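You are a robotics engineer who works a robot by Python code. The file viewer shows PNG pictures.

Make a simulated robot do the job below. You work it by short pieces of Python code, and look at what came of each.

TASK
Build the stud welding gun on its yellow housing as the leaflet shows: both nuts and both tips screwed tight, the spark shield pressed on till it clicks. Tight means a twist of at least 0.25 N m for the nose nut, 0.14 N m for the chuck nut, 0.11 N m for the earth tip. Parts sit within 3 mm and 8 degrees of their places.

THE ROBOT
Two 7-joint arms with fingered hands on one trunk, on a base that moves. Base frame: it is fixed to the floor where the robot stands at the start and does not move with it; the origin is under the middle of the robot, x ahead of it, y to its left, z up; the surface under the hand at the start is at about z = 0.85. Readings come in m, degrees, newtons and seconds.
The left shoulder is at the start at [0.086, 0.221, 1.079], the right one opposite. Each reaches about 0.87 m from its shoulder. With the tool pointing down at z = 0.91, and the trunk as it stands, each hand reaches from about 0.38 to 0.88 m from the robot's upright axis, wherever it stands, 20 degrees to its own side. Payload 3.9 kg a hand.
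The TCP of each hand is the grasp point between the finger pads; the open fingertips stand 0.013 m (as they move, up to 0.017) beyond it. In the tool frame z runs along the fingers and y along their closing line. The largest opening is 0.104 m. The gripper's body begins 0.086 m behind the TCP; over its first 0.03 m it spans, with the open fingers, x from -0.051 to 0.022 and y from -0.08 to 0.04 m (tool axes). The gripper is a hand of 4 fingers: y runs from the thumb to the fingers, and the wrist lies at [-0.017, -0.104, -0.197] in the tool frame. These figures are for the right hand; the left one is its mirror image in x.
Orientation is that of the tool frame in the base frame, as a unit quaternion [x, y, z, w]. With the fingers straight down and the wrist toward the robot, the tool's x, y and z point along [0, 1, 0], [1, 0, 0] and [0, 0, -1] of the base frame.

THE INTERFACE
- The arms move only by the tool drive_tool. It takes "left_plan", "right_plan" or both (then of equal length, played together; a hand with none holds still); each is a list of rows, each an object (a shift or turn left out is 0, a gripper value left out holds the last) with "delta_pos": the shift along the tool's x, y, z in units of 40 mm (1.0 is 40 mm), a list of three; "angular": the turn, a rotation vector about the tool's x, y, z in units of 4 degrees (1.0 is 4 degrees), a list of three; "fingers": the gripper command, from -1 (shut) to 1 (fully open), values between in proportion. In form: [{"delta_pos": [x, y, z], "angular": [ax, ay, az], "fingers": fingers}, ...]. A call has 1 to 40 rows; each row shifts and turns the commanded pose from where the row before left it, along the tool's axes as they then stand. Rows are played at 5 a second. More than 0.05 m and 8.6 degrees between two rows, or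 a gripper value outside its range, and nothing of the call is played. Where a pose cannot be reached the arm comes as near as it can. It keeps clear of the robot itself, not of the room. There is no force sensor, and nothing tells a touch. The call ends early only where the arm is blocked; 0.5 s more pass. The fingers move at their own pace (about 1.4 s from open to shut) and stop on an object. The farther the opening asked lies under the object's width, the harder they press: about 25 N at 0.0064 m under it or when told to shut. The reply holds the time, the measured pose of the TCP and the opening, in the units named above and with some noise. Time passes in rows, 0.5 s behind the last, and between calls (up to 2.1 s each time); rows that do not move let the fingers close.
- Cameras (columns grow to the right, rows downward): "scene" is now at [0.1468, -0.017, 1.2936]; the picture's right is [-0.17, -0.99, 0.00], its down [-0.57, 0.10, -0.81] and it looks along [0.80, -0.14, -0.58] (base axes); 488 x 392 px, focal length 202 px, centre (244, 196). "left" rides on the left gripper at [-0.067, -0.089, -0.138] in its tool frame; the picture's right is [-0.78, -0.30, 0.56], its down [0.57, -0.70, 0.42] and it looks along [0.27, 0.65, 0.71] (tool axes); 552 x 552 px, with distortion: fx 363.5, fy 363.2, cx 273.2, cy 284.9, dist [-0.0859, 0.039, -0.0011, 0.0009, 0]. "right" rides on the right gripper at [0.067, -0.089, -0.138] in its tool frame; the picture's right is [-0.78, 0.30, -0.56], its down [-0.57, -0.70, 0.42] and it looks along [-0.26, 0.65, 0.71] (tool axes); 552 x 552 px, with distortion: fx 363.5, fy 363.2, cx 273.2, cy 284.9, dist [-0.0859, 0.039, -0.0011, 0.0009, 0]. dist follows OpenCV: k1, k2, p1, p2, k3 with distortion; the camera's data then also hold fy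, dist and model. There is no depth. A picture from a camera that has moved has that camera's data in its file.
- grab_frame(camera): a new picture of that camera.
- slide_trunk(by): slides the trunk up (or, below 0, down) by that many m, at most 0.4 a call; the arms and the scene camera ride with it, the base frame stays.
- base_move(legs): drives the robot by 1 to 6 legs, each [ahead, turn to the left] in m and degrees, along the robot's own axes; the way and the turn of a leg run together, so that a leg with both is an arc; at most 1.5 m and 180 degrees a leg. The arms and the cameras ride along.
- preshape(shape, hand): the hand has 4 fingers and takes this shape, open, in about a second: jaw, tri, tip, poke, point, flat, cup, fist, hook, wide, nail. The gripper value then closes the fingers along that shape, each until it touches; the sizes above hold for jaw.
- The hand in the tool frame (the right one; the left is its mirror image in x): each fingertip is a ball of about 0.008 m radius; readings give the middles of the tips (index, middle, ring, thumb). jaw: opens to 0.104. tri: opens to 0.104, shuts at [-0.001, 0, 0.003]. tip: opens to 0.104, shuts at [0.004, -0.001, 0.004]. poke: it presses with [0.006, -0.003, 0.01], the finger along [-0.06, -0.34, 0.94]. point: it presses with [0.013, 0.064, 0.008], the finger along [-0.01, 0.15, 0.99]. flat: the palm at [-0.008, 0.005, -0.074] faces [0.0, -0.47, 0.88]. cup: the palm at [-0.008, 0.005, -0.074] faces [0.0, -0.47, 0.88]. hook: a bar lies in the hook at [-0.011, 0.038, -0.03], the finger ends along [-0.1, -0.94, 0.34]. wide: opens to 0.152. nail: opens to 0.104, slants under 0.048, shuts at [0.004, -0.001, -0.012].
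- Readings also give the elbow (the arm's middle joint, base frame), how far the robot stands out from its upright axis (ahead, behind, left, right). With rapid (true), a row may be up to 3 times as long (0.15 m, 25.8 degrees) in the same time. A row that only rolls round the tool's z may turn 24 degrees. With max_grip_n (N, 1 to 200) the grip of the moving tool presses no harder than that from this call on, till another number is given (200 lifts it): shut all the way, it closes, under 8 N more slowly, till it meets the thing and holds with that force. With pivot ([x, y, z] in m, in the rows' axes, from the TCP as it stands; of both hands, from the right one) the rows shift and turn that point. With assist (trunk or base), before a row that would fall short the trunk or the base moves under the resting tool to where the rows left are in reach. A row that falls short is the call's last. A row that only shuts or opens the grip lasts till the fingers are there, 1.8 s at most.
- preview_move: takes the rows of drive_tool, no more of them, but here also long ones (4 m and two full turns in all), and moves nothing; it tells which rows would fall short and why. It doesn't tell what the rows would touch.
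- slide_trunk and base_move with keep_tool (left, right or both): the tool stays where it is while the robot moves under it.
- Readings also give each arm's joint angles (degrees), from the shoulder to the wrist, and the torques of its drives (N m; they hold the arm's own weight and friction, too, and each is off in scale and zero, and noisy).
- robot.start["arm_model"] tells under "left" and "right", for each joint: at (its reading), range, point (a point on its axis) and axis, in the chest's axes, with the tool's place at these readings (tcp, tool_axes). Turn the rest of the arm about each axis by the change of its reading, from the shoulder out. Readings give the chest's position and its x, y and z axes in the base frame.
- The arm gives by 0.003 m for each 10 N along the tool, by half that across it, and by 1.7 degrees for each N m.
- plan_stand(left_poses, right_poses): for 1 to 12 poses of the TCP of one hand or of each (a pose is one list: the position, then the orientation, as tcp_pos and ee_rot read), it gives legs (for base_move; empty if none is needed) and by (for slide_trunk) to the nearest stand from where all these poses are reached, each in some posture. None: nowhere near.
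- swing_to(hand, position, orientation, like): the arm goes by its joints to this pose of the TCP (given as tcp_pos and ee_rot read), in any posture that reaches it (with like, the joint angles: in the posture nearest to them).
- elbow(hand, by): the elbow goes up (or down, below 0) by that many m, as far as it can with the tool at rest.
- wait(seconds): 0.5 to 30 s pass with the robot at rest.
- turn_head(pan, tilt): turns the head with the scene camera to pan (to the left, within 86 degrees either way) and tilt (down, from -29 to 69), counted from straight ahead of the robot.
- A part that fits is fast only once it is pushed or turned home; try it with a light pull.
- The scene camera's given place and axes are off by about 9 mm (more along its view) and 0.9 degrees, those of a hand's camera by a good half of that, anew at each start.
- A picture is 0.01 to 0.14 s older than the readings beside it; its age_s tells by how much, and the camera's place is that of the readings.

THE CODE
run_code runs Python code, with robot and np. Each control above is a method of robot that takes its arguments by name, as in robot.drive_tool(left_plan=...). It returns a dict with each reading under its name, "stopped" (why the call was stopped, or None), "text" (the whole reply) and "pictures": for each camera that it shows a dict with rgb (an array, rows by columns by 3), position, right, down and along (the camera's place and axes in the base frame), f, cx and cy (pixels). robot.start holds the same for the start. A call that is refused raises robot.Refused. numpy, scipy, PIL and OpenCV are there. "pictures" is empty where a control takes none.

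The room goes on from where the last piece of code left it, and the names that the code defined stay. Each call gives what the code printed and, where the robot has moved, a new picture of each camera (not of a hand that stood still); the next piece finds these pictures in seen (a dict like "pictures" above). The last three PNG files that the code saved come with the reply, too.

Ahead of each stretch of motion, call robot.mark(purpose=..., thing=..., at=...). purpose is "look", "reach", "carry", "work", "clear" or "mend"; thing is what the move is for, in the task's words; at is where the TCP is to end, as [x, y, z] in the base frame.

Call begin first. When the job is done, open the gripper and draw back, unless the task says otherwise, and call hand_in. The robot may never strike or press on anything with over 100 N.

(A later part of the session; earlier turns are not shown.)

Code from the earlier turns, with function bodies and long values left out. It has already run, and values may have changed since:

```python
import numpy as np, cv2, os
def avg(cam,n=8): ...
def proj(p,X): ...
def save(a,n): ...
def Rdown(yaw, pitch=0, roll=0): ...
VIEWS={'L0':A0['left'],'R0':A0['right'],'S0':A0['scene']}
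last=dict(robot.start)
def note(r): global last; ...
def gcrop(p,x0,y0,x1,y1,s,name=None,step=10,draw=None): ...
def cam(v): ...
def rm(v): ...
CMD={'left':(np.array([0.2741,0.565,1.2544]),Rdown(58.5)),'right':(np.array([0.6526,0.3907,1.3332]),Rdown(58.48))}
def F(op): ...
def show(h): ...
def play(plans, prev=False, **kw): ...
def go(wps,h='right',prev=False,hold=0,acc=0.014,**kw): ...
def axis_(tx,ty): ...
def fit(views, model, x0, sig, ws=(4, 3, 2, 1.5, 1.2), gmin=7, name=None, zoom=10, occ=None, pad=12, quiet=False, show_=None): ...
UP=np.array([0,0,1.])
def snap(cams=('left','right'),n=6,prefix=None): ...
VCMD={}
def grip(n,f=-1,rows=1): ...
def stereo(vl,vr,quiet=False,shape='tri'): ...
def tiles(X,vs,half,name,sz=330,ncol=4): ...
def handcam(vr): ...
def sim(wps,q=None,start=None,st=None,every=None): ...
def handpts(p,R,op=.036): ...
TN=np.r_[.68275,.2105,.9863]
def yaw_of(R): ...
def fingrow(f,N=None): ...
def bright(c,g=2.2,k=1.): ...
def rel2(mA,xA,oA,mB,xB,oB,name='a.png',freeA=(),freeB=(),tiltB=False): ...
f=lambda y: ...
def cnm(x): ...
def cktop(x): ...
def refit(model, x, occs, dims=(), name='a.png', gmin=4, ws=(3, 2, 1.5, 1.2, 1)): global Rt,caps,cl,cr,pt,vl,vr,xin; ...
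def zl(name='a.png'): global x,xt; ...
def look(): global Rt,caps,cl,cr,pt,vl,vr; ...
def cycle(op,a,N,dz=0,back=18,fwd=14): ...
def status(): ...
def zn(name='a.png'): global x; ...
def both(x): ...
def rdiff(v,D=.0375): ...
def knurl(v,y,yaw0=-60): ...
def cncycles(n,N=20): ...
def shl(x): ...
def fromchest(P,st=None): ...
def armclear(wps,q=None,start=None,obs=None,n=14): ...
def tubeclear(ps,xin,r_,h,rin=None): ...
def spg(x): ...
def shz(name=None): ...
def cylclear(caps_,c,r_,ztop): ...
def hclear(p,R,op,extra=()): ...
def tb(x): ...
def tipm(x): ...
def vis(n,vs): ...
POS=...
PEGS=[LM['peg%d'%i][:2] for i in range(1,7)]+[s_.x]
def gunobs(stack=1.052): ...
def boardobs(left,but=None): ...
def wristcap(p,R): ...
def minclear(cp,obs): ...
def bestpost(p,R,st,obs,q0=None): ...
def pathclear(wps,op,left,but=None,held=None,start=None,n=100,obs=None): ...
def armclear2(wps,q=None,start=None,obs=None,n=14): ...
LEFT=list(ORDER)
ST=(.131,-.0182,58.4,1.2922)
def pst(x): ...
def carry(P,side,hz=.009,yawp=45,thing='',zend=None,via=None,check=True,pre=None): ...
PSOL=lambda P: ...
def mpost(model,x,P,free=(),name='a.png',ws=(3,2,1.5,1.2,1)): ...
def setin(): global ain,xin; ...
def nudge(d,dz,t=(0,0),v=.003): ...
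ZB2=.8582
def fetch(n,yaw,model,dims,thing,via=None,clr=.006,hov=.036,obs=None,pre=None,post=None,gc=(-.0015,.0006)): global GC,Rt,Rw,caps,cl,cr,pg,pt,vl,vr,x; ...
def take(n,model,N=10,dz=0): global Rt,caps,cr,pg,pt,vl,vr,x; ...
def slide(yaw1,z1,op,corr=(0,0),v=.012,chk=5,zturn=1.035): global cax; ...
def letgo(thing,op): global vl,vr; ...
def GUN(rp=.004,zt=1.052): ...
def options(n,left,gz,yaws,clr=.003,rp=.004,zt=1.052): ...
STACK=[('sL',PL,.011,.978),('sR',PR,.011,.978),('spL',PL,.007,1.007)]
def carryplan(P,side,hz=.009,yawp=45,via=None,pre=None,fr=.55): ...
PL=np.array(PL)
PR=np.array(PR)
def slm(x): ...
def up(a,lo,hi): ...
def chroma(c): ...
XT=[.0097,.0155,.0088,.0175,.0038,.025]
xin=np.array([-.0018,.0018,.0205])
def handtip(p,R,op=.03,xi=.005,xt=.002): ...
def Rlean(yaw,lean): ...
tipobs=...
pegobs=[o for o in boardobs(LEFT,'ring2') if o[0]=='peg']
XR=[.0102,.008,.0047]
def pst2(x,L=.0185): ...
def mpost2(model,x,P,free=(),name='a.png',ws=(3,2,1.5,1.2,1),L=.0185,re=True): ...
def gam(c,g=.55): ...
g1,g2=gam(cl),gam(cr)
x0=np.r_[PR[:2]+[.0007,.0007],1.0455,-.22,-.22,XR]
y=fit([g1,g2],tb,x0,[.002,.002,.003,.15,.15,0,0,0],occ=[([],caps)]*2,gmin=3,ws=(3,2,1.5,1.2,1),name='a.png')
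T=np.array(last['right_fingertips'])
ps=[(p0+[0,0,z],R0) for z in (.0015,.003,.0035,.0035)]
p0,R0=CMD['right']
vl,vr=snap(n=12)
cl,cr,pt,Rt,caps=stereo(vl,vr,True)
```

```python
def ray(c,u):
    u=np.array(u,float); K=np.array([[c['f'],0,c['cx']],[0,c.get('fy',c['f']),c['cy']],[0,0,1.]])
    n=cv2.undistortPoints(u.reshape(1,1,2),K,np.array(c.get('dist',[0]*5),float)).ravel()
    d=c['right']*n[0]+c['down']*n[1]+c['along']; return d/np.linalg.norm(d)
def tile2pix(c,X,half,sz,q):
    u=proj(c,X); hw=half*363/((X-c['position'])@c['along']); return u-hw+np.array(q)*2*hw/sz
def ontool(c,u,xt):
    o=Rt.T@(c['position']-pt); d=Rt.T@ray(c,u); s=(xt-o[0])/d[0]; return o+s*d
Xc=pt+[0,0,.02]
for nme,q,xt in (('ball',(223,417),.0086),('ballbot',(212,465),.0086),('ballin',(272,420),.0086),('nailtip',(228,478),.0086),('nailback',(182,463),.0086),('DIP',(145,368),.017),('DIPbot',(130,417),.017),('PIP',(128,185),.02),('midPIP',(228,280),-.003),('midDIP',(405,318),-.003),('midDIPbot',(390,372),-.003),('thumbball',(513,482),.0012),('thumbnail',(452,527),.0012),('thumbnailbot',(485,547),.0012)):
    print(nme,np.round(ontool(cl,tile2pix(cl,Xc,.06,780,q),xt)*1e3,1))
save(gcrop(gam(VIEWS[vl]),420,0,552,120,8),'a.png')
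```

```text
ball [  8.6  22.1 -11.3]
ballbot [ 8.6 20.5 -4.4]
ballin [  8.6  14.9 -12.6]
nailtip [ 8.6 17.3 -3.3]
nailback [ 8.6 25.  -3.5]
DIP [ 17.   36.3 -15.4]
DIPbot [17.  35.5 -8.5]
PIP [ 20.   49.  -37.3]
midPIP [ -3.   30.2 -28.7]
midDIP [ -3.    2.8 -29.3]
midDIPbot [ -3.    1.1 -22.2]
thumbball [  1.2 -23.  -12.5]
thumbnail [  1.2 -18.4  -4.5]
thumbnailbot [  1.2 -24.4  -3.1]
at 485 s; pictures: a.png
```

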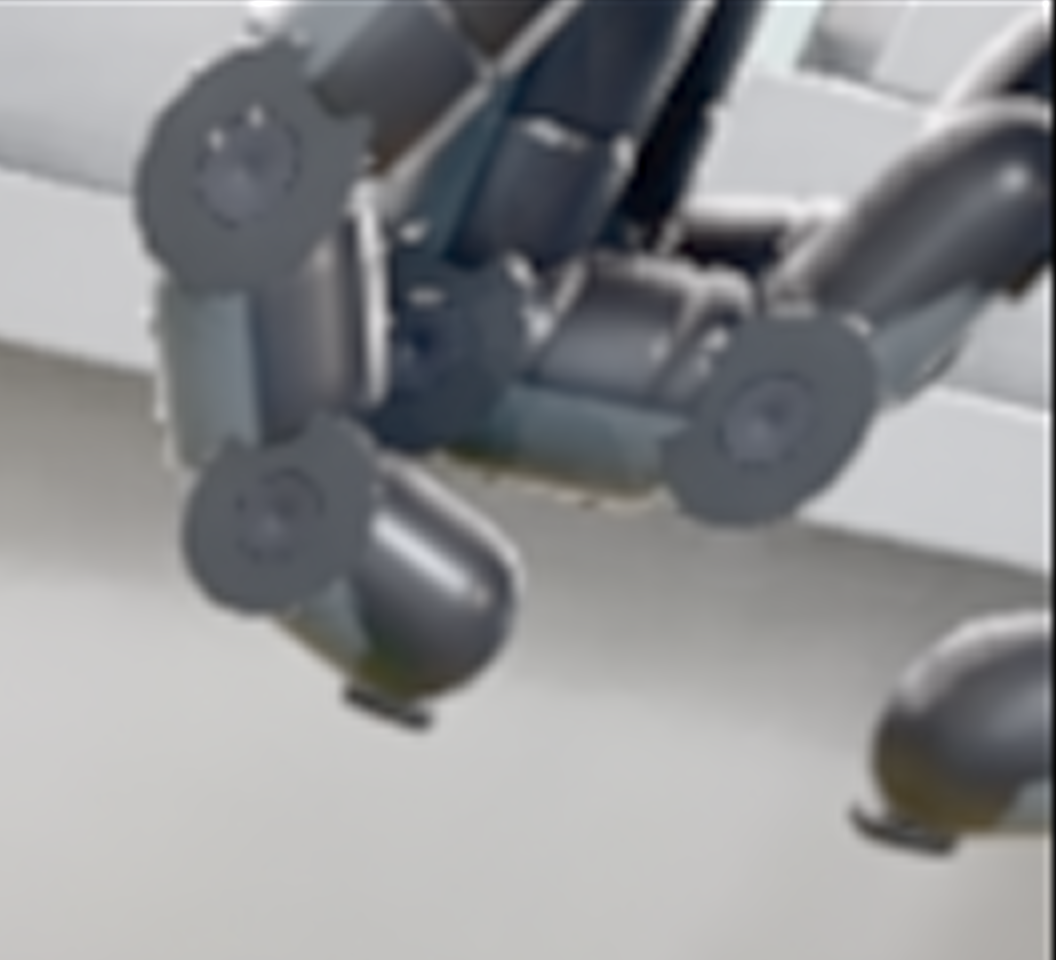

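```python
for nme,q,xt in (('thumbball',(1100-780,530),.0012),('IPdisc',(1040-780,660),.010),('IPback',(1020-780,720),.010),('MCPdisc',(1160-780,595),.012),('idxDIP',(1122-780,172),.017),('idxPIP',(1215-780,45),.02)):
    print(nme,np.round(ontool(cr,tile2pix(cr,Xc,.06,780,q),xt)*1e3,1))
def handnail(p,R,op=.031):
    e=(op-.031)/2; caps=[]
    t=np.array([.0086,.0229+e,-.0122]); k=np.array([.009,.0365+e,-.0165]); k2=np.array([.011,.049+e*.5,-.0375]); mcp=np.array([.011,.033,-.078])
    caps+=[(t,k,.0076),(k-[.002,0,0],k+[.002,0,0],.008),(k,k2,.0085),(k2-[.002,0,0],k2+[.002,0,0],.0098),(k2,mcp,.0105)]
    t=np.array([.0012,-.0245-e,-.0132]); k=np.array([.001,-.041-e,-.018]); k2=np.array([0,-.052-e*.5,-.045])
    caps+=[(t,k,.0082),(k+[-.003,0,0],k+[.003,0,0],.0095),(k,k2,.0105),(k2+[-.004,0,0],k2+[.004,0,0],.013),(k2,np.array([0,-.028,-.088]),.016)]
    for xx,dz in ((-.011,0),(-.032,-.005)):
        caps+=[(np.array(a),np.array(b),r_) for a,b,r_ in [([xx,.030,-.0295+dz],[xx,.002,-.0295+dz],.009),([xx,.002,-.0295+dz],[xx,-.004,-.045+dz],.008),([xx,.030,-.0295+dz],[xx,.031,-.078],.0105)]]
    caps+=[(np.array(a),np.array(b),r_) for a,b,r_ in [([.067,-.089,-.138],[.067,-.089,-.139],.032),([.013,.028,-.082],[-.039,.028,-.082],.013),([-.039,.02,-.086],[-.039,-.04,-.118],.013),([.012,.02,-.086],[.01,-.04,-.115],.013),([-.012,-.03,-.12],[-.017,-.104,-.197],.035)]]
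    return [(p+R@a,p+R@b+1e-9,r_) for a,b,r_ in caps]
def drawcaps(c,cp):
    U=[]
    for a,b,r_ in cp[:16]:
        for q in (a,b):
            v=q-c['position']; v/=np.linalg.norm(v); e1=np.cross(v,[.3,.2,1]); e1/=np.linalg.norm(e1); e2=np.cross(v,e1); th=np.linspace(0,6.28,30)
            U.append(proj(c,q+r_*(np.cos(th)[:,None]*e1+np.sin(th)[:,None]*e2)))
    return np.vstack(U)
cp=handnail(pt,Rt)
save(np.hstack([gcrop(gam(cl),420,0,552,132,5,draw=[(drawcaps(cl,cp),(0,255,255))])[:659,:659],gcrop(gam(cr),220,180,540,500,2.0625,draw=[(drawcaps(cr,cp),(0,255,255))])[:659,:659]]),'a.png')
GN=np.array([.0049,-.0008,-.0127])
for yw in (-75,-70,-65,-60,-55,-50,-45,-40,-30,-17,0,10,20):
  for ln in (-12,-6,0,8,12,16,20,25,30):
    R=Rlean(yw,ln); p=np.r_[POS['ring2'],ZB2+.009]-R@GN; cp=handnail(p,R,.028)
    a=minclear(cp,tipobs); pg__=minclear(cp,pegobs); b=minclear(cp+wristcap(p,R),GUN())
    if a[0]>-.001 and b[0]>.000:
        o=bestpost(p,R,ST,GUN()); bb=max(o,key=lambda t:t[0]) if o else None
        print(yw,ln,'tips %.1f %s peg %.1f gun %d %s'%(a[0]*1e3,a[1],pg__[0]*1e3,b[0]*1e3,b[1]),'margin %d arm %d'%(bb[0],bb[1]*1e3) if bb else 'none')
```

```text
thumbball [  1.2 -23.3 -13.7]
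IPdisc [ 10.  -48.2 -24.7]
IPback [ 10.  -55.5 -24.5]
MCPdisc [ 12.  -45.  -49.5]
idxDIP [ 17.   40.4 -12.2]
idxPIP [ 20.  52. -38.]
-70 30 tips 0.8 t2c peg 3.7 gun 80 shield margin 17 arm 27
-65 20 tips -0.8 t2c peg 1.5 gun 40 shield margin 29 arm 25
-65 25 tips 1.2 t2c peg 1.8 gun 55 shield margin 26 arm 28
-65 30 tips 3.2 t2c peg 2.1 gun 70 shield margin 22 arm 24
-60 16 tips 0.1 t2c peg 0.7 gun 19 shield margin 33 arm 13
-60 20 tips 1.7 t2c peg 0.8 gun 31 shield margin 31 arm 18
-60 25 tips 3.7 t2c peg 1.0 gun 45 shield margin 28 arm 25
-60 30 tips 5.5 t2m peg 1.2 gun 60 shield margin 24 arm 21
-55 16 tips 2.4 t2m peg 0.7 gun 10 shield margin 34 arm 7
-55 20 tips 3.9 t2m peg 0.4 gun 21 shield margin 32 arm 11
-55 25 tips 5.8 t2m peg -0.1 gun 35 shield margin 29 arm 17
-55 30 tips 7.7 t2m peg -0.6 gun 49 shield margin 26 arm 18
-50 16 tips 4.4 t2c peg -0.5 gun 1 shield margin 36 arm 3
-50 20 tips 6.3 t2m peg -1.0 gun 11 shield margin 34 arm 5
-50 25 tips 8.2 t2m peg -1.6 gun 25 shield margin 31 arm 10
-50 30 tips 10.0 t2m peg -2.1 gun 38 shield margin 27 arm 15
-45 20 tips 7.2 t2c peg -1.5 gun 2 shield margin 35 arm 1
-45 25 tips 9.8 t2c peg -2.1 gun 14 shield margin 32 arm 3
-45 30 tips 12.2 t2b peg -2.6 gun 27 shield margin 30 arm 7
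-40 25 tips 10.3 t2c peg -1.7 gun 4 shield margin 34 arm -2
-40 30 tips 13.1 t2c peg -2.3 gun 16 shield margin 31 arm 0
10 -12 tips 0.2 t2b peg -1.4 gun 10 rR margin 25 arm 55
10 -6 tips 2.2 t2m peg -0.9 gun 5 rR margin 25 arm 37
20 -12 tips 4.4 t1b peg -1.3 gun 14 rR margin 36 arm 75
20 -6 tips 4.4 t1b peg -0.9 gun 4 rR margin 30 arm 57
at 485 s; pictures: a.png
```

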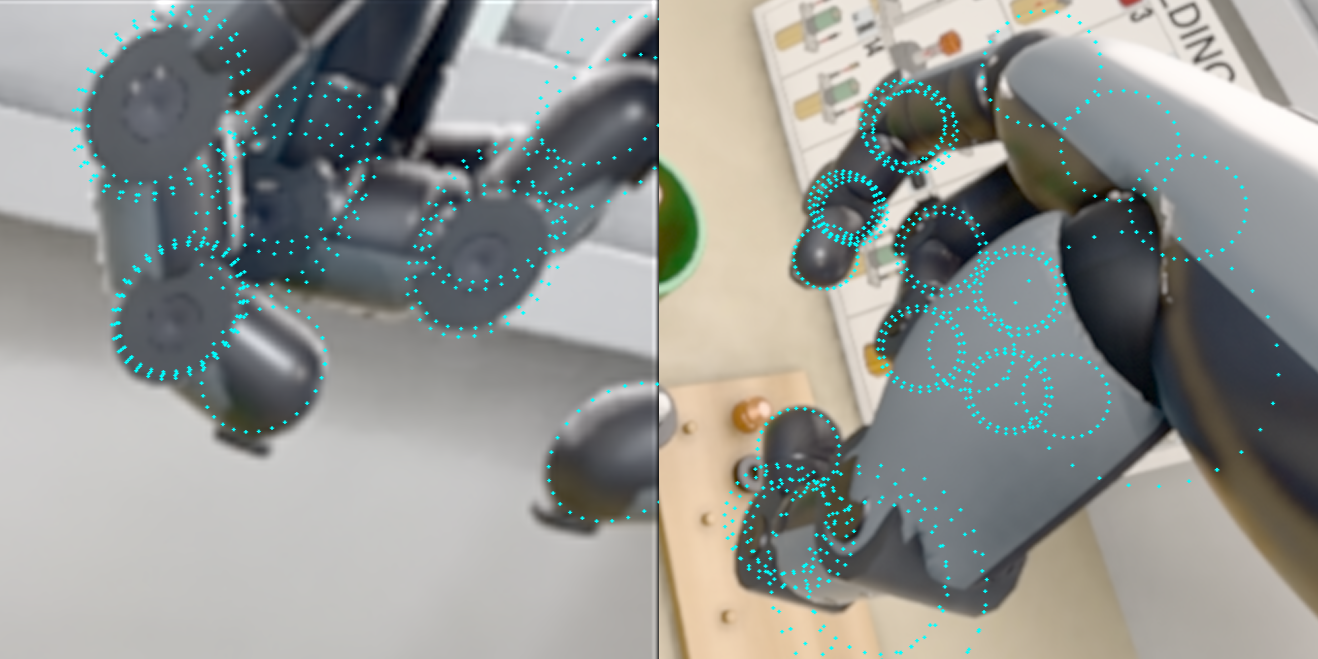

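```python
cand=[(v,np.round(VCMD[v][0],3),round(yaw_of(VCMD[v][1]))) for v in VCMD if VCMD[v][0][2]<.93][-12:]
print(cand)
vv=[v for v,p,yw in cand if yw==-118 and abs(p[1]-.122)<.006]
print(vv)
def pegm(x): return x[:3],UP,[(x[5],0),(x[5],x[6])],[]
cs=[handcam(v)[0] for v in vv[:2]]
ims=[]
for P in ((.7798,.1047),(.8486,.0946),(.7873,.1537)):
    y=fit(cs,pegm,np.r_[P,ZB2,0,0,.0033,.005],[.003,.003,.0002,0,0,.0005,.002],gmin=3,ws=(5,3,2,1.5,1.2,1),name='b.png'); ims.append(cv2.resize(fit.im,(800,400)))
save(np.vstack(ims),'a.png')
S=avg('scene',8); save(gcrop(S,170,130,300,230,8),'b.png')
```

```text
[('R142', array([0.857, 0.143, 0.882]), -70), ('R148', array([0.789, 0.154, 0.918]), -118), ('R149', array([0.788, 0.155, 0.884]), -118), ('R156', array([ 0.801, -0.022,  0.915]), -10), ('R157', array([ 0.801, -0.022,  0.879]), -10), ('R158', array([ 0.801, -0.022,  0.879]), -10), ('R165', array([0.774, 0.125, 0.915]), -118), ('R166', array([0.775, 0.121, 0.88 ]), -118), ('R173', array([ 0.758, -0.042,  0.897]), -22), ('R174', array([ 0.759, -0.043,  0.871]), -22), ('R175', array([ 0.759, -0.043,  0.873]), -22), ('R176', array([ 0.759, -0.043,  0.885]), -22)]
['R165', 'R166']
cam-cmd [-0.7 -0.6 -0.7] read-cmd [-96.1  20.2 186.7]
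cam-cmd [-1.3  1.1 -0.6] read-cmd [-96.9  24.2 221.7]
x [783.2, 106.04, 858.19, 0.0, 0.0, 3.62, 3.21] sd [0.35, 0.47, 0.2, 0.0, 0.0, 0.37, 1.2] [(19, 0.44), (13, 0.62)]
x [848.6, 94.6, 858.2, 0.0, 0.0, 3.3, 5.0] sd [3.0, 3.0, 0.2, 0.0, 0.0, 0.5, 2.0] [(0, None), (0, None)]
x [786.7, 152.75, 858.2, 0.0, 0.0, 3.34, 5.11] sd [0.68, 0.66, 0.2, 0.0, 0.0, 0.47, 1.55] [(0, None), (13, 0.44)]
at 485 s; pictures: a.png, b.png
```

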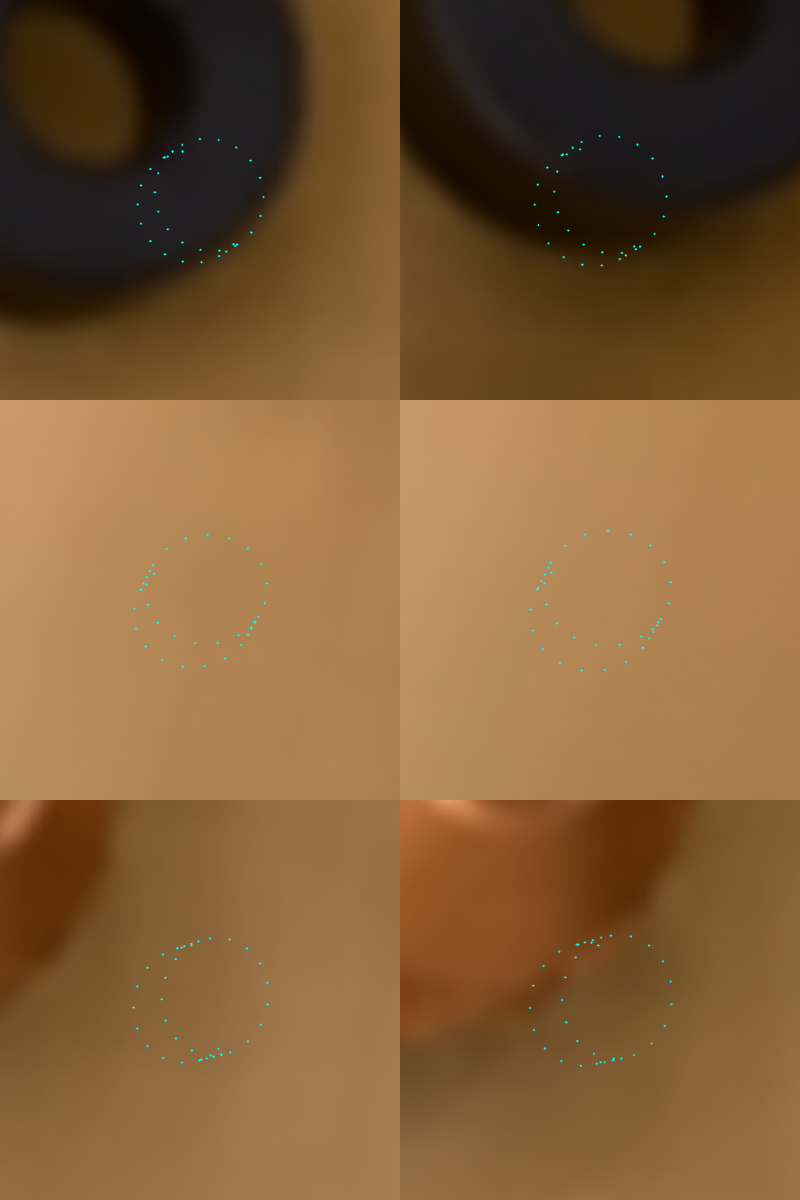

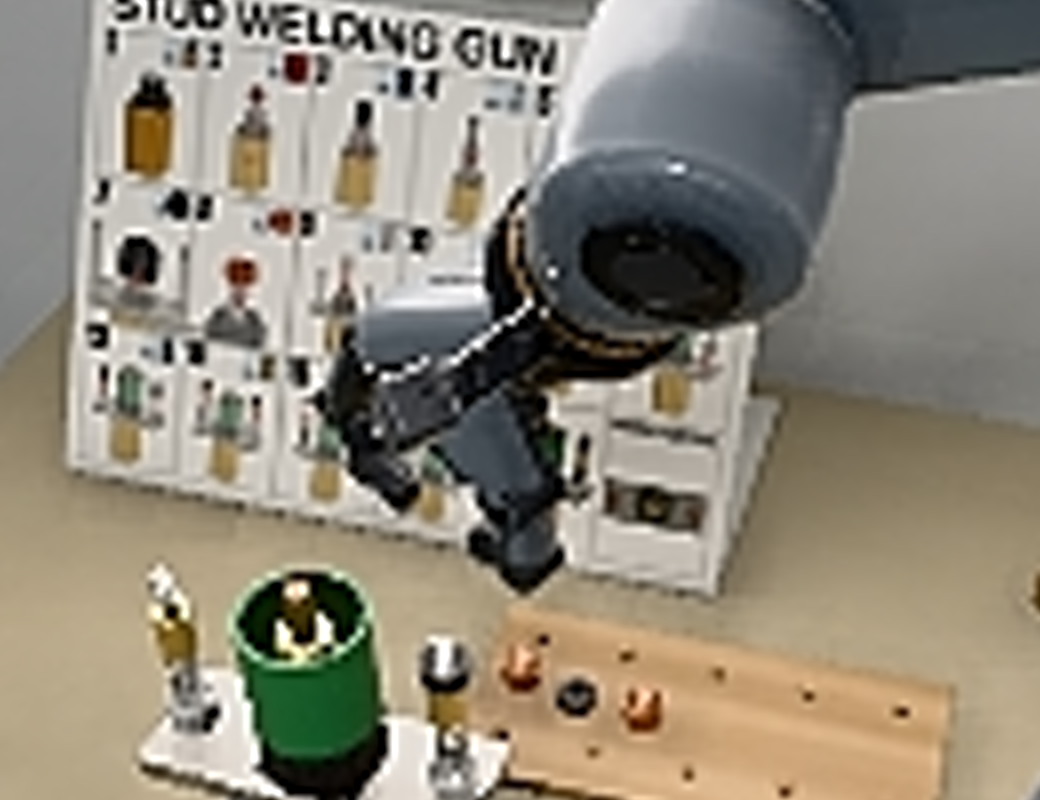

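```python
c=cam('R166')
def onz(c,u,z): d=ray(c,u); return c['position']+d*(z-c['position'][2])/d[2]
c5=cam('R165')
rr=fit([c5],tb,np.r_[onz(c5,(172,369),ZB2+.004)[:2],ZB2,0,0,XR],[.003,.003,.0002,0,0,0,0,0],gmin=3,ws=(3,2,1.5,1.2,1),name='b.png')
ims=[]
for u in ((227,351),(107,321),(220,437),(232,281)):
    y=fit([c5],pegm,np.r_[onz(c5,u,ZB2+.0025)[:2],ZB2,0,0,.0033,.005],[.003,.003,.0002,0,0,.0005,.002],gmin=3,ws=(2,1.5,1.2,1),name='b.png'); ims.append(cv2.resize(fit.im,(400,400))); print('  ->',y[:2]-rr[:2]+POS['ring2'])
save(np.hstack(ims),'a.png')
Cc=pt+Rt@[.067,-.089,-.138]; Wc=pt+Rt@[-.017,-.104,-.197]
def circ(c,q,r_):
    v=q-c['position']; v/=np.linalg.norm(v); e1=np.cross(v,[.3,.2,1]); e1/=np.linalg.norm(e1); e2=np.cross(v,e1); th=np.linspace(0,6.28,40)
    return proj(c,q+r_*(np.cos(th)[:,None]*e1+np.sin(th)[:,None]*e2))
save(gcrop(bright(S,1.6) if 0 else gam(S),170,130,300,230,8,draw=[(circ(S,Cc,.02),(0,255,255)),(circ(S,Wc,.05),(0,255,255)),(circ(S,np.r_[TN,1.0474],.0277),(255,0,0))]),'b.png')
```

```text
x [813.05, 116.94, 858.33, 0.0, 0.0, 10.2, 8.0, 4.7] sd [0.09, 0.09, 0.2, 0.0, 0.0, 0.0, 0.0, 0.0] [(116, 0.42)]
x [778.43, 103.41, 858.2, 0.0, 0.0, 3.32, 5.89] sd [0.23, 0.17, 0.2, 0.0, 0.0, 0.13, 0.4] [(32, 0.2)]
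  -> [0.77877932 0.10407383]
x [848.23, 93.54, 858.2, 0.0, 0.0, 3.14, 5.93] sd [0.1, 0.19, 0.2, 0.0, 0.0, 0.07, 0.49] [(35, 0.17)]
  -> [0.84858127 0.09419868]
x [785.9, 153.38, 858.2, 0.0, 0.0, 3.04, 5.89] sd [0.21, 0.1, 0.2, 0.0, 0.0, 0.1, 0.42] [(33, 0.17)]
  -> [0.78624953 0.15404164]
x [771.0, 53.37, 858.2, 0.0, 0.0, 3.46, 5.8] sd [0.21, 0.21, 0.2, 0.0, 0.0, 0.1, 0.36] [(38, 0.2)]
  -> [0.77135819 0.05403547]
Traceback (most recent call last):
  File "code260", line 13, in <module>
    save(gcrop(bright(S,1.6) if 0 else gam(S),170,130,300,230,8,draw=[(circ(S,Cc,.02),(0,255,255)),(circ(S,Wc,.05),(0,255,255)),(circ(S,np.r_[TN,1.0474],.0277),(255,0,0))]),'b.png')
                                                                                                                                 ~~~~^^^^^^^^^^^^^^^^^^^^^^^^^^
  File "code260", line 11, in circ
    v=q-c['position']; v/=np.linalg.norm(v); e1=np.cross(v,[.3,.2,1]); e1/=np.linalg.norm(e1); e2=np.cross(v,e1); th=np.linspace(0,6.28,40)
      ~^~~~~~~~~~~~~~
ValueError: operands could not be broadcast together with shapes (4,) (3,)
at 485 s; pictures: b.png, a.png
```

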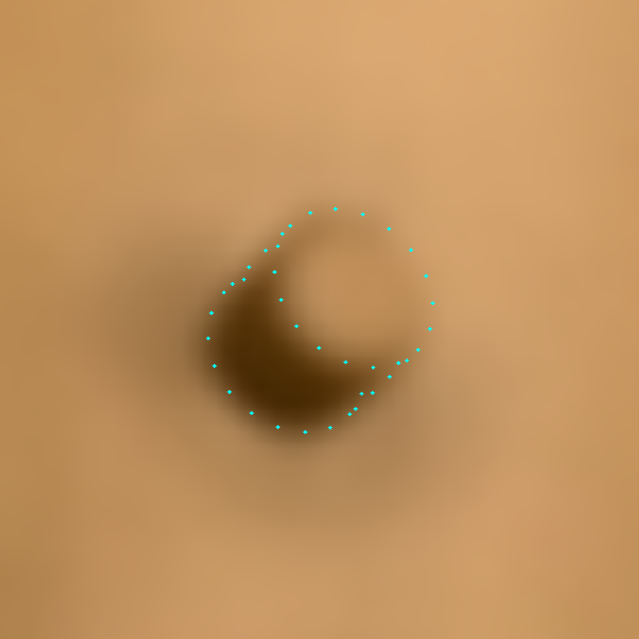

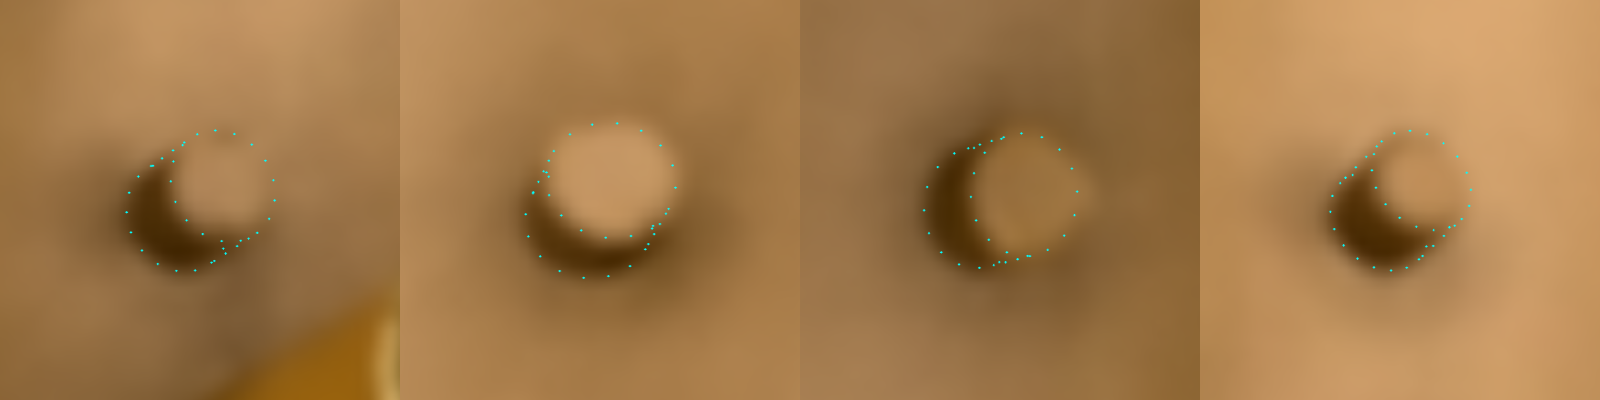

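```python
TN2=np.array(TN)[:2]
save(gcrop(gam(S),170,130,300,230,8,draw=[(circ(S,Cc,.02),(0,255,255)),(circ(S,Wc,.05),(0,255,255)),(circ(S,np.r_[TN2,1.0474],.0277),(255,0,0))]),'b.png')
PEGS[5]=np.array([.7788,.1041]); POS['sp1']=(.7862,.154)
pegobs=[(n,c_,.0033,ZB2+.006) for n,c_,r_,z_ in boardobs(LEFT,'ring2') if n=='peg']
def handnail(p,R,op=.031):
    e=(op-.031)/2; caps=[]
    t=np.array([.0086,.0229+e,-.0122]); k=np.array([.009,.037+e,-.0162]); k2=np.array([.011,.049+e*.5,-.0375]); mcp=np.array([.011,.033,-.078])
    caps+=[(t,k,.0076),(k-[.002,0,0],k+[.002,0,0],.008),(k,k2,.0085),(k2-[.002,0,0],k2+[.002,0,0],.0098),(k2,mcp,.0105)]
    t=np.array([.0012,-.024-e,-.013]); k=np.array([.001,-.047-e,-.021]); k2=np.array([0,-.048-e*.5,-.048])
    caps+=[(t,k,.0082),(k+[-.003,0,0],k+[.003,0,0],.0095),(k,k2,.0105),(k2+[-.004,0,0],k2+[.004,0,0],.013),(k2,np.array([0,-.028,-.088]),.016)]
    for xx,dz in ((-.011,0),(-.032,-.005)):
        caps+=[(np.array(a),np.array(b),r_) for a,b,r_ in [([xx,.030,-.0295+dz],[xx,.002,-.0295+dz],.009),([xx,.002,-.0295+dz],[xx,-.004,-.045+dz],.008),([xx,.030,-.0295+dz],[xx,.031,-.078],.0105)]]
    caps+=[(np.array(a),np.array(b),r_) for a,b,r_ in [([.067,-.089,-.138],[.067,-.089,-.139],.030),([.013,.028,-.082],[-.039,.028,-.082],.013),([-.039,.02,-.086],[-.039,-.04,-.118],.013),([.012,.02,-.086],[.01,-.04,-.115],.013),([-.012,-.03,-.12],[-.017,-.104,-.197],.035)]]
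    return [(p+R@a,p+R@b+1e-9,r_) for a,b,r_ in caps]
UPN=np.array([.0074,.047,0]); UPN/=np.linalg.norm(UPN)
def Rlean2(yaw,lean): return Rdown(yaw)@rm(-np.radians(lean)*UPN)
for yw in (0,5,15,20,23,26,29):
  for ln in (-10,-7,-4):
    R=Rlean2(yw,ln); p=np.r_[POS['ring2'],ZB2+.009]-R@(GN+[.0005,0,0]); cp=handnail(p,R,.027)
    a=minclear(cp,tipobs); pg__=minclear(cp,pegobs); b=minclear(cp+wristcap(p,R),GUN())
    print(yw,ln,'tips %.1f %s peg %.1f gun %d %s'%(a[0]*1e3,a[1],pg__[0]*1e3,b[0]*1e3,b[1]))
```

```text
0 -10 tips -4.0 t2m peg 0.9 gun 12 shield
0 -7 tips -3.0 t2m peg 1.0 gun 6 shield
0 -4 tips -2.4 t2c peg 1.1 gun 1 shield
5 -10 tips -1.1 t2m peg -0.4 gun 15 rR
5 -7 tips -0.5 t2m peg -0.3 gun 10 shield
5 -4 tips 0.5 t2m peg -0.2 gun 4 shield
15 -10 tips 4.1 t2b peg -0.9 gun 13 rR
15 -7 tips 4.9 t2b peg -0.9 gun 9 rR
15 -4 tips 5.8 t2m peg -1.0 gun 5 rR
20 -10 tips 4.9 t1b peg -0.3 gun 16 rR
20 -7 tips 4.9 t1b peg -0.3 gun 10 rR
20 -4 tips 4.9 t1b peg -0.4 gun 5 rR
23 -10 tips 3.6 t1b peg 0.4 gun 18 rR
23 -7 tips 3.6 t1b peg 0.3 gun 11 rR
23 -4 tips 3.6 t1b peg 0.2 gun 6 rR
26 -10 tips 2.3 t1b peg 1.3 gun 20 plate
26 -7 tips 2.3 t1b peg 1.2 gun 14 rR
26 -4 tips 2.3 t1b peg 1.1 gun 7 rR
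29 -10 tips 1.0 t1b peg 2.4 gun 22 plate
29 -7 tips 0.8 t1b peg 2.3 gun 15 plate
29 -4 tips 0.6 t1b peg 2.1 gun 9 plate
at 485 s; pictures: b.png
```

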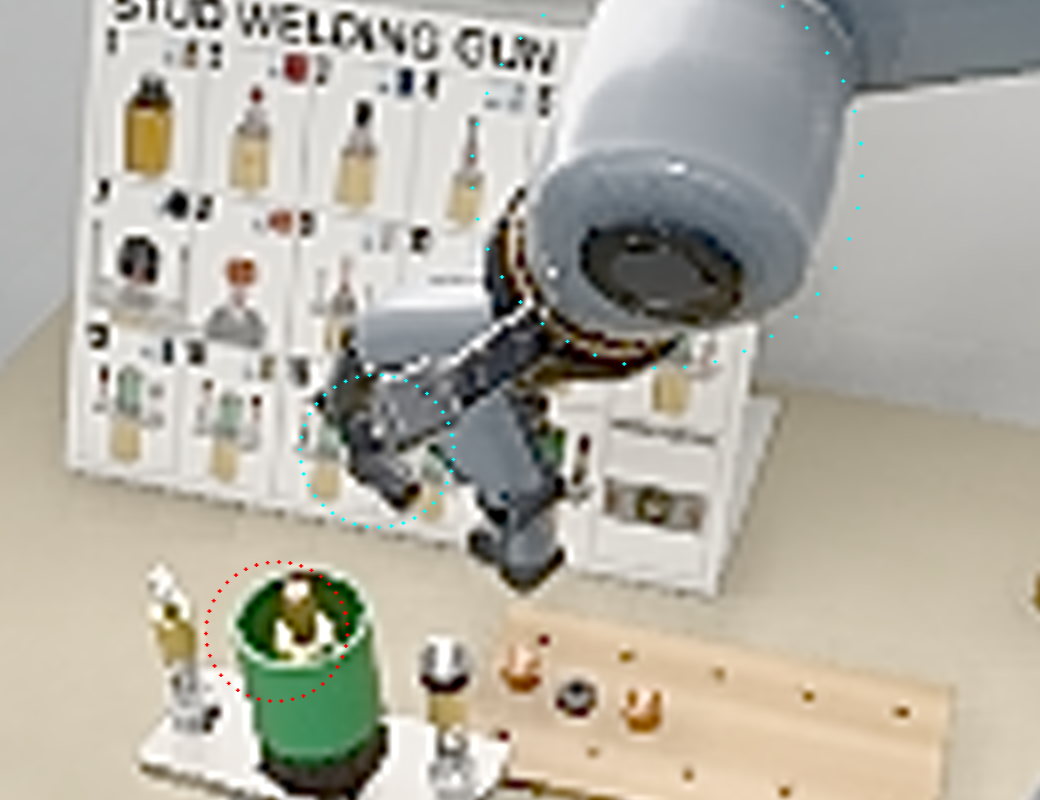

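```python
handtri=handpts
handpts=handnail
Rw=Rlean2(24,-6); GNc=GN+[.0005,0,0]; pg=np.r_[POS['ring2'],ZB2+.009]-Rw@GNc
p0,R0=CMD['right']
w=[dict(p=np.r_[.76,.11,1.075],R=Rlean2(35,-4),r=.05,f=F(.027)),dict(p=pg+[.004,-.012,.12],R=Rlean2(26,-7),r=.04),dict(p=pg+[0,0,.036],R=Rw,v=.025)]
o=gunobs()[:2]+[('PL',PL,.004,1.052),('PR',PR,.004,1.052)]+STACK+gunobs()[4:]+tipobs
sim(w+[dict(p=pg,R=Rw)]); print(pathclear(w,.031,LEFT,obs=o),armclear2(w+[dict(p=pg,R=Rw)],obs=o[:4]+STACK), pg)
r=go(w+[dict(p=pg,R=Rw)],prev=True)
```

```text
end q [  47   94  -89   90 -132   21  -95] least margin 15 j4 at 0/48 max err 0.0000 min|q6| 21
{'PR': 17, 'shield': 31, 'rR': 10, 'slR': 13, 'spR': 22, 't1c': 17, 't2c': 21, 't1m': 19, 't2m': 22, 't1b': 21, 't2b': 24, 'leaf': 76} 65 [0.81558895 0.11413134 0.85399898]
PREVIEW 13 rows: every row is in reach
right fingertips at the last pose, as now bent (base frame): [[0.833, 0.132, 0.867], [0.819, 0.1, 0.899], [0.823, 0.081, 0.906], [0.793, 0.105, 0.868]]
at 485 s; pictures: scene
```

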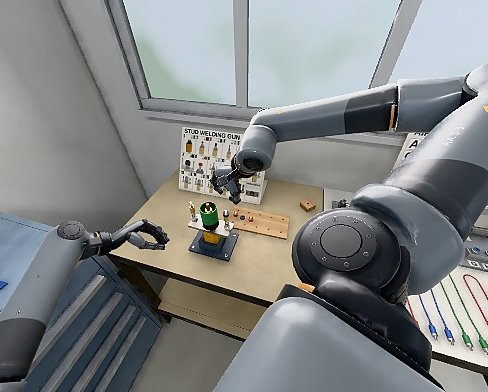

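```python
robot.mark(purpose='reach',thing='black ring',at=pg.tolist())
r=go(w)
vl,vr=snap(); cr,pt,Rt,caps=handcam(vr); caps=handnail(pt,Rt,last['right_opening'])[:-5]
x=fit([cr],tb,np.r_[POS['ring2'],ZB2,0,0,XR],[.003,.003,.0003,0,0,0,0,0],occ=[([],caps)],gmin=4,ws=(5,3,2,1.5,1.2,1),name='a.png'); ims=[fit.im]
for n in ('t1','t2'):
    y=fit([cr],tipm,np.r_[POS[n],ZB2,0,0,XT],[.003,.003,.0003,0,0]+[0]*6,occ=[([],caps)],gmin=4,ws=(5,3,2,1.5,1.2,1),name='b.png'); ims.append(fit.im)
save(np.hstack([cv2.resize(i,(500,500)) for i in ims]),'a.png')
tiles(np.r_[.69,.15,1.03],[gam(VIEWS[vl]) if 0 else gam(cam(vl))],.08,'b.png',sz=700)
```

```text
right t 488.1 tcp [0.813  0.116  0.8911] off mm [-2.6  1.9  1.1] rot [-0.14 -0.15 -0.05] open 0.0273 q [56.7, 98.9, -97.7, 94.8, -128.4, 21.9, -97.7] trunk 1.297
   tips [[8.5, 21.6, -11.4], [-10.4, -3.0, -45.8], [-29.5, -7.2, -53.6], [0.4, -23.5, -12.7]] tq [8.8, 9.63, 6.73, -1.87, 0.16, -0.17, 0.1]
cam-cmd [-2.  -0.6 -0.9] read-cmd [-2.6  1.9  1.1]
x [815.84, 118.3, 858.43, 0.0, 0.0, 10.2, 8.0, 4.7] sd [0.17, 0.06, 0.27, 0.0, 0.0, 0.0, 0.0, 0.0] [(111, 0.25)]
x [826.46, 148.91, 858.09, 0.0, 0.0, 9.7, 15.5, 8.8, 17.5, 3.8, 25.0] sd [0.22, 0.07, 0.29, 0.0, 0.0, 0.0, 0.0, 0.0, 0.0, 0.0, 0.0] [(105, 0.42)]
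x [806.1, 80.9, 858.2, 0.0, 0.0, 9.7, 15.5, 8.8, 17.5, 3.8, 25.0] sd [3.0, 3.0, 0.3, 0.0, 0.0, 0.0, 0.0, 0.0, 0.0, 0.0, 0.0] []
at 488 s; pictures: scene, right, a.png, b.png
```

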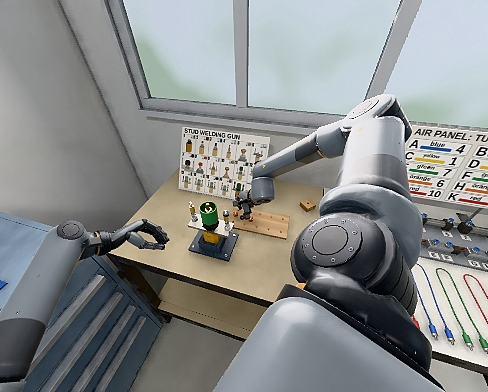

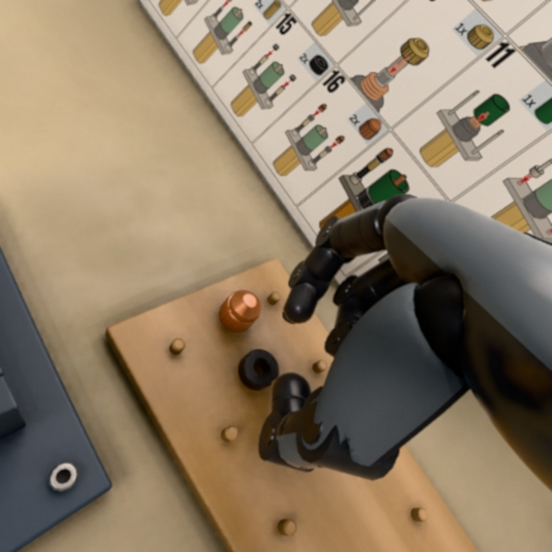

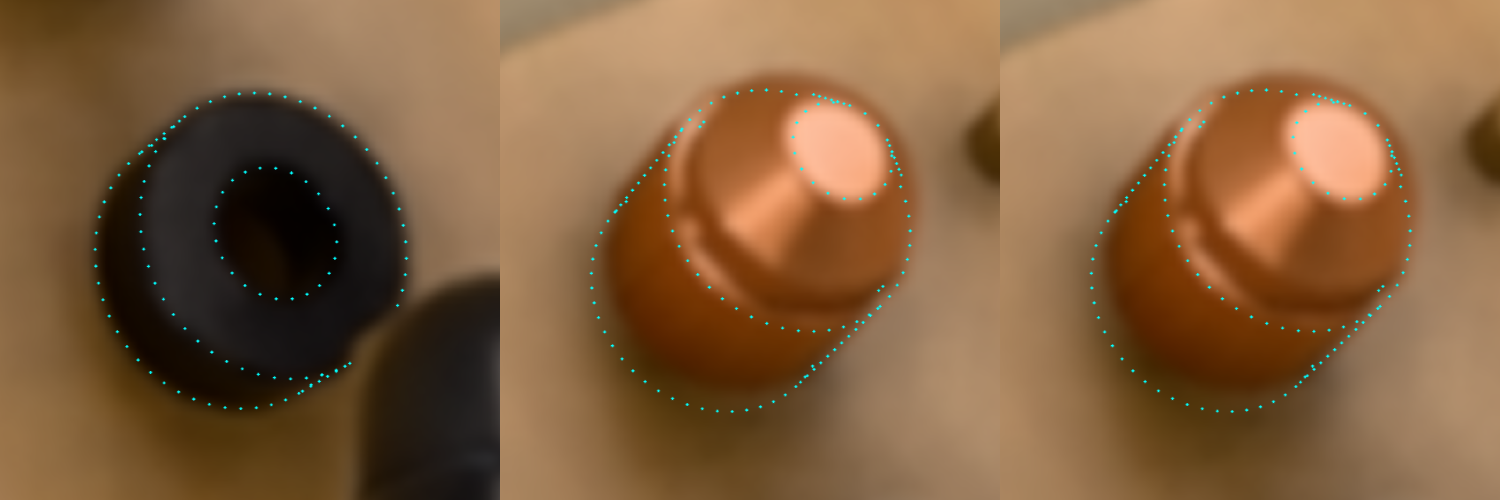

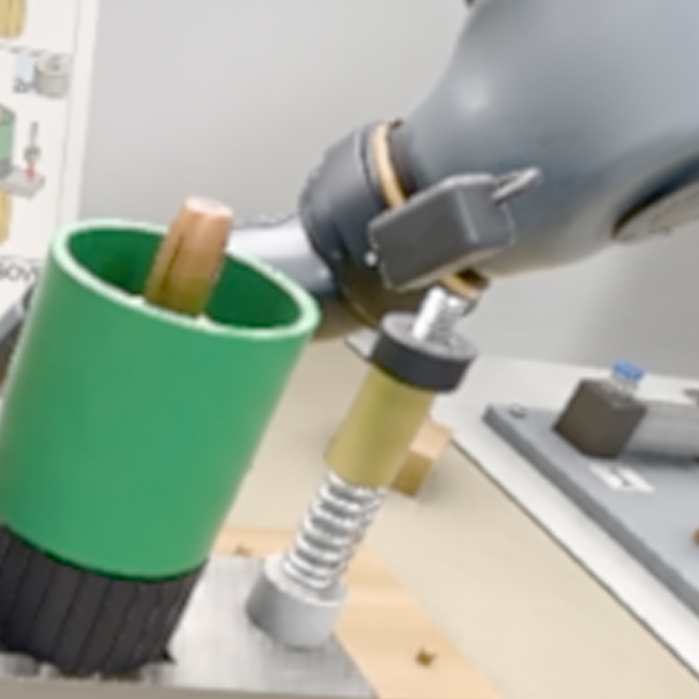

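```python
y=fit([cr],tipm,np.r_[.8275,.1497,ZB2,0,0,.0097,.0155,.0088,.0185,.004,.0245],[.003,.003,.0003,0,0,.0003,.001,.0004,.001,.0004,.001],occ=[([],caps)],gmin=4,ws=(2,1.5,1.2,1),name='a.png')
ims=[fit.im]
def pegm(x): return x[:3],UP,[(x[5],0),(x[5],x[6])],[]
pp=fit([cr],pegm,np.r_[onz(cr,(230,434),ZB2+.003)[:2],ZB2,0,0,.0032,.006],[.003,.003,.0002,0,0,0,0],gmin=3,ws=(2,1.5,1.2,1),name='b.png')
print(Rt.T@(x[:3]-pt)*1e3)
```

```text
x [828.09, 149.45, 858.19, 0.0, 0.0, 9.67, 15.17, 8.69, 18.5, 4.44, 23.49] sd [0.28, 0.08, 0.3, 0.0, 0.0, 0.07, 0.33, 0.2, 1.0, 0.1, 0.31] [(106, 0.25)]
x [781.1, 104.92, 858.2, 0.0, 0.0, 3.2, 6.0] sd [0.13, 0.09, 0.2, 0.0, 0.0, 0.0, 0.0] [(37, 0.3)]
[ 0.57304355  2.34157534 31.82208747]
at 488 s; pictures: a.png, b.png
```

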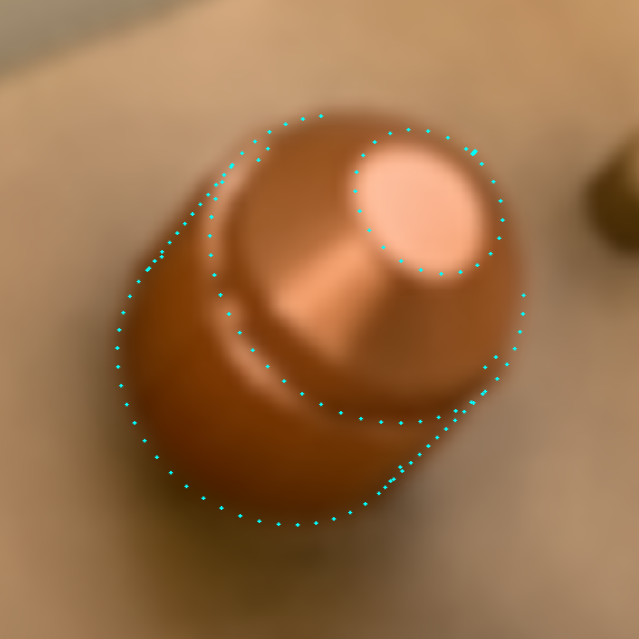

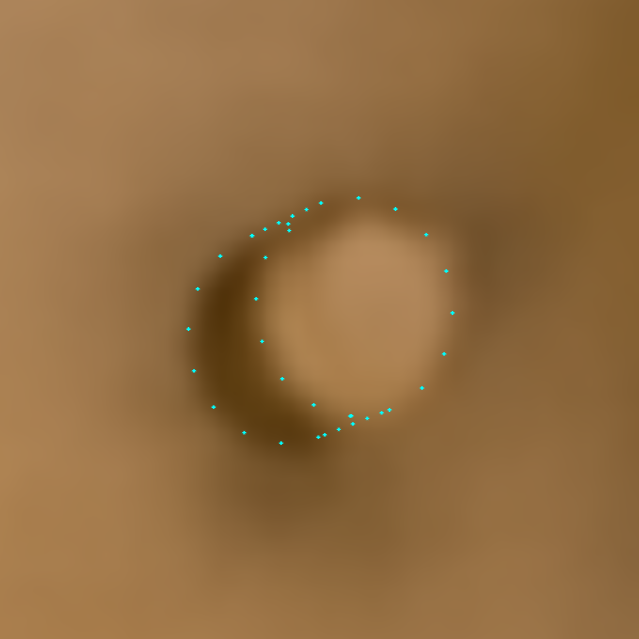

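```python
XT=[.00967,.0152,.0087,.0185,.0042,.0238]
GNc=np.array([.0047,-.0009,-.0125]); pg=np.r_[x[:2],ZB2+.0092]-Rw@GNc; print(pg)
p0=CMD['right'][0]
go([dict(p=np.r_[pg[:2],p0[2]-.008],R=Rw,v=.015,r=.005),dict(p=pg,R=Rw,v=.012)])
vl,vr=snap(); cr,pt,Rt,caps=handcam(vr); caps=handnail(pt,Rt,last['right_opening'])[:-5]
x=fit([cr],tb,x,[.003,.003,.0003,0,0,0,0,0],occ=[([],caps)],gmin=4,ws=(4,3,2,1.5,1.2,1),name='a.png'); print(Rt.T@(x[:3]+[0,0,.009]-pt)*1e3)
tiles(x[:3]+[0,0,.006],[gam(cr)],.045,'b.png',sz=700)
```

```text
[0.81784952 0.11549178 0.85446854]
right t 489.3 tcp [0.8173 0.1149 0.8573] off mm [-0.5 -0.6  2.8] rot [-0.17 -0.4  -0.06] open 0.0273 q [52.7, 93.4, -96.3, 90.2, -134.7, 20.6, -91.2] trunk 1.297
   tips [[8.5, 21.6, -11.4], [-10.4, -3.0, -45.8], [-29.5, -7.2, -53.6], [0.4, -23.5, -12.7]] tq [9.42, 10.31, 6.14, -2.34, 0.27, -0.25, 0.0]
cam-cmd [0.9 0.1 0.9] read-cmd [-0.5 -0.6  2.8]
x [815.31, 118.37, 858.65, 0.0, 0.0, 10.2, 8.0, 4.7] sd [0.22, 0.06, 0.27, 0.0, 0.0, 0.0, 0.0, 0.0] [(105, 0.41)]
[  4.79901683  -1.30363053 -11.52242462]
at 489 s; pictures: scene, right, a.png, b.png
```

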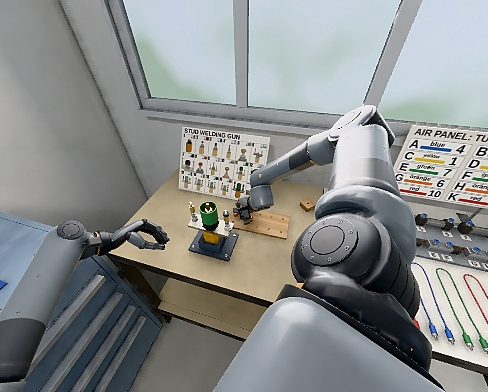

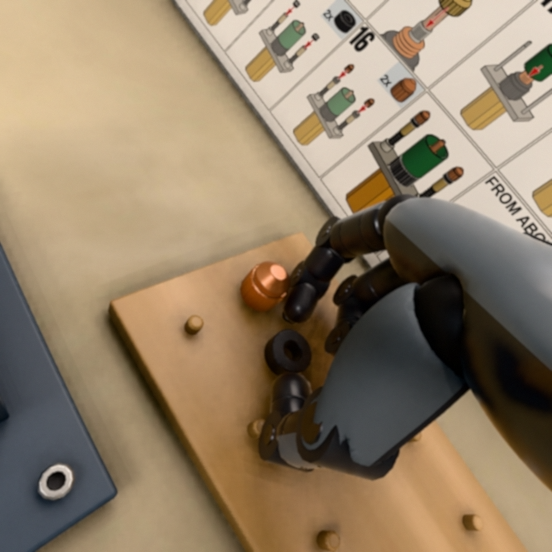

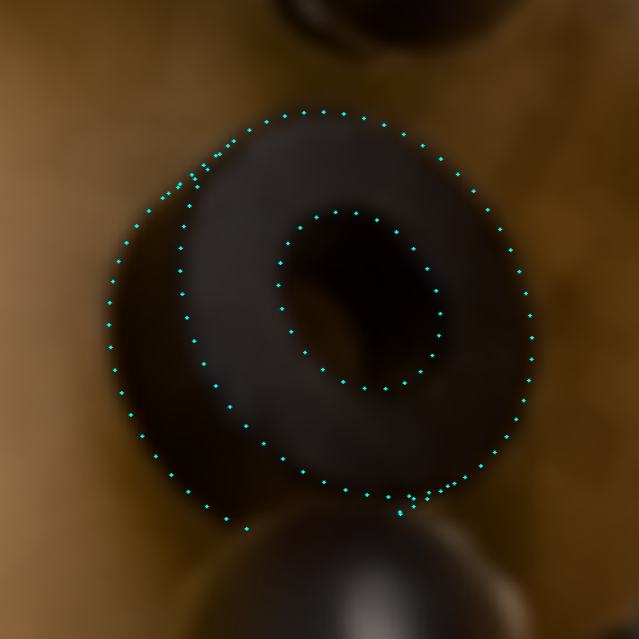

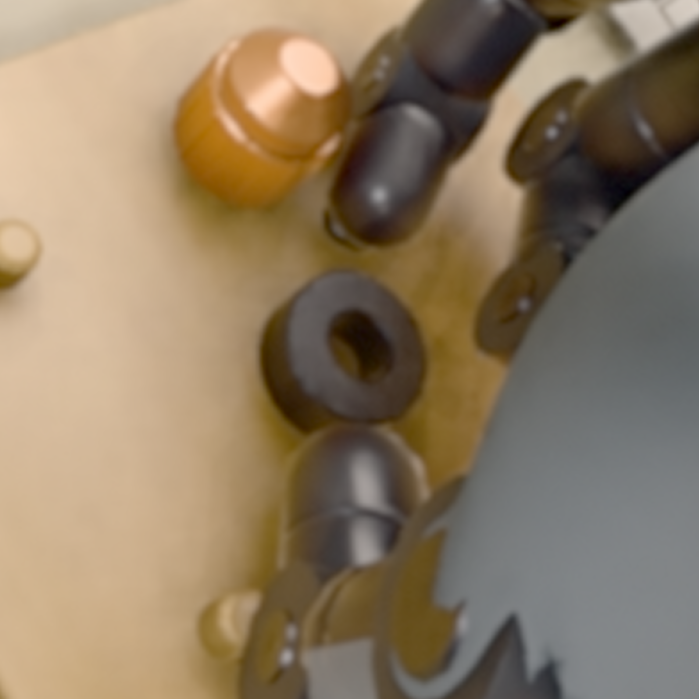

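```python
grip(5)
vl,vr=snap(); cr,pt,Rt,caps=handcam(vr); caps=handnail(pt,Rt,.016)[:-5]
x=fit([cr],tb,x,[.003,.003,.0008,.03,.03,0,0,0],occ=[([],caps)],gmin=4,ws=(4,3,2,1.5,1.2,1),name='a.png'); setin(); print(xin*1e3)
tiles(x[:3]+[0,0,.006],[gam(cr)],.03,'b.png',sz=700)
```

```text
right t 490.6 tcp [0.817  0.1148 0.8572] off mm [-0.8 -0.7  2.7] rot [-0.37 -0.28  0.02] open 0.0172 q [52.7, 93.4, -96.3, 90.3, -134.7, 20.6, -91.1] trunk 1.297
   tips [[7.3, 14.3, -12.5], [-11.1, -3.4, -50.9], [-30.0, -7.0, -59.3], [-0.3, -18.0, -13.8]] tq [10.2, 9.98, 6.52, -2.12, 0.18, -0.17, 0.05]
cam-cmd [0.6 0.  0.7] read-cmd [-0.8 -0.7  2.7]
x [815.79, 118.47, 859.52, -20.52, 1.06, 10.2, 8.0, 4.7] sd [0.43, 0.09, 0.54, 16.66, 19.04, 0.0, 0.0, 0.0] [(71, 0.2)]
[ 3.9118262  -0.72108825 -3.52079211]
at 491 s; pictures: scene, right, a.png, b.png
```

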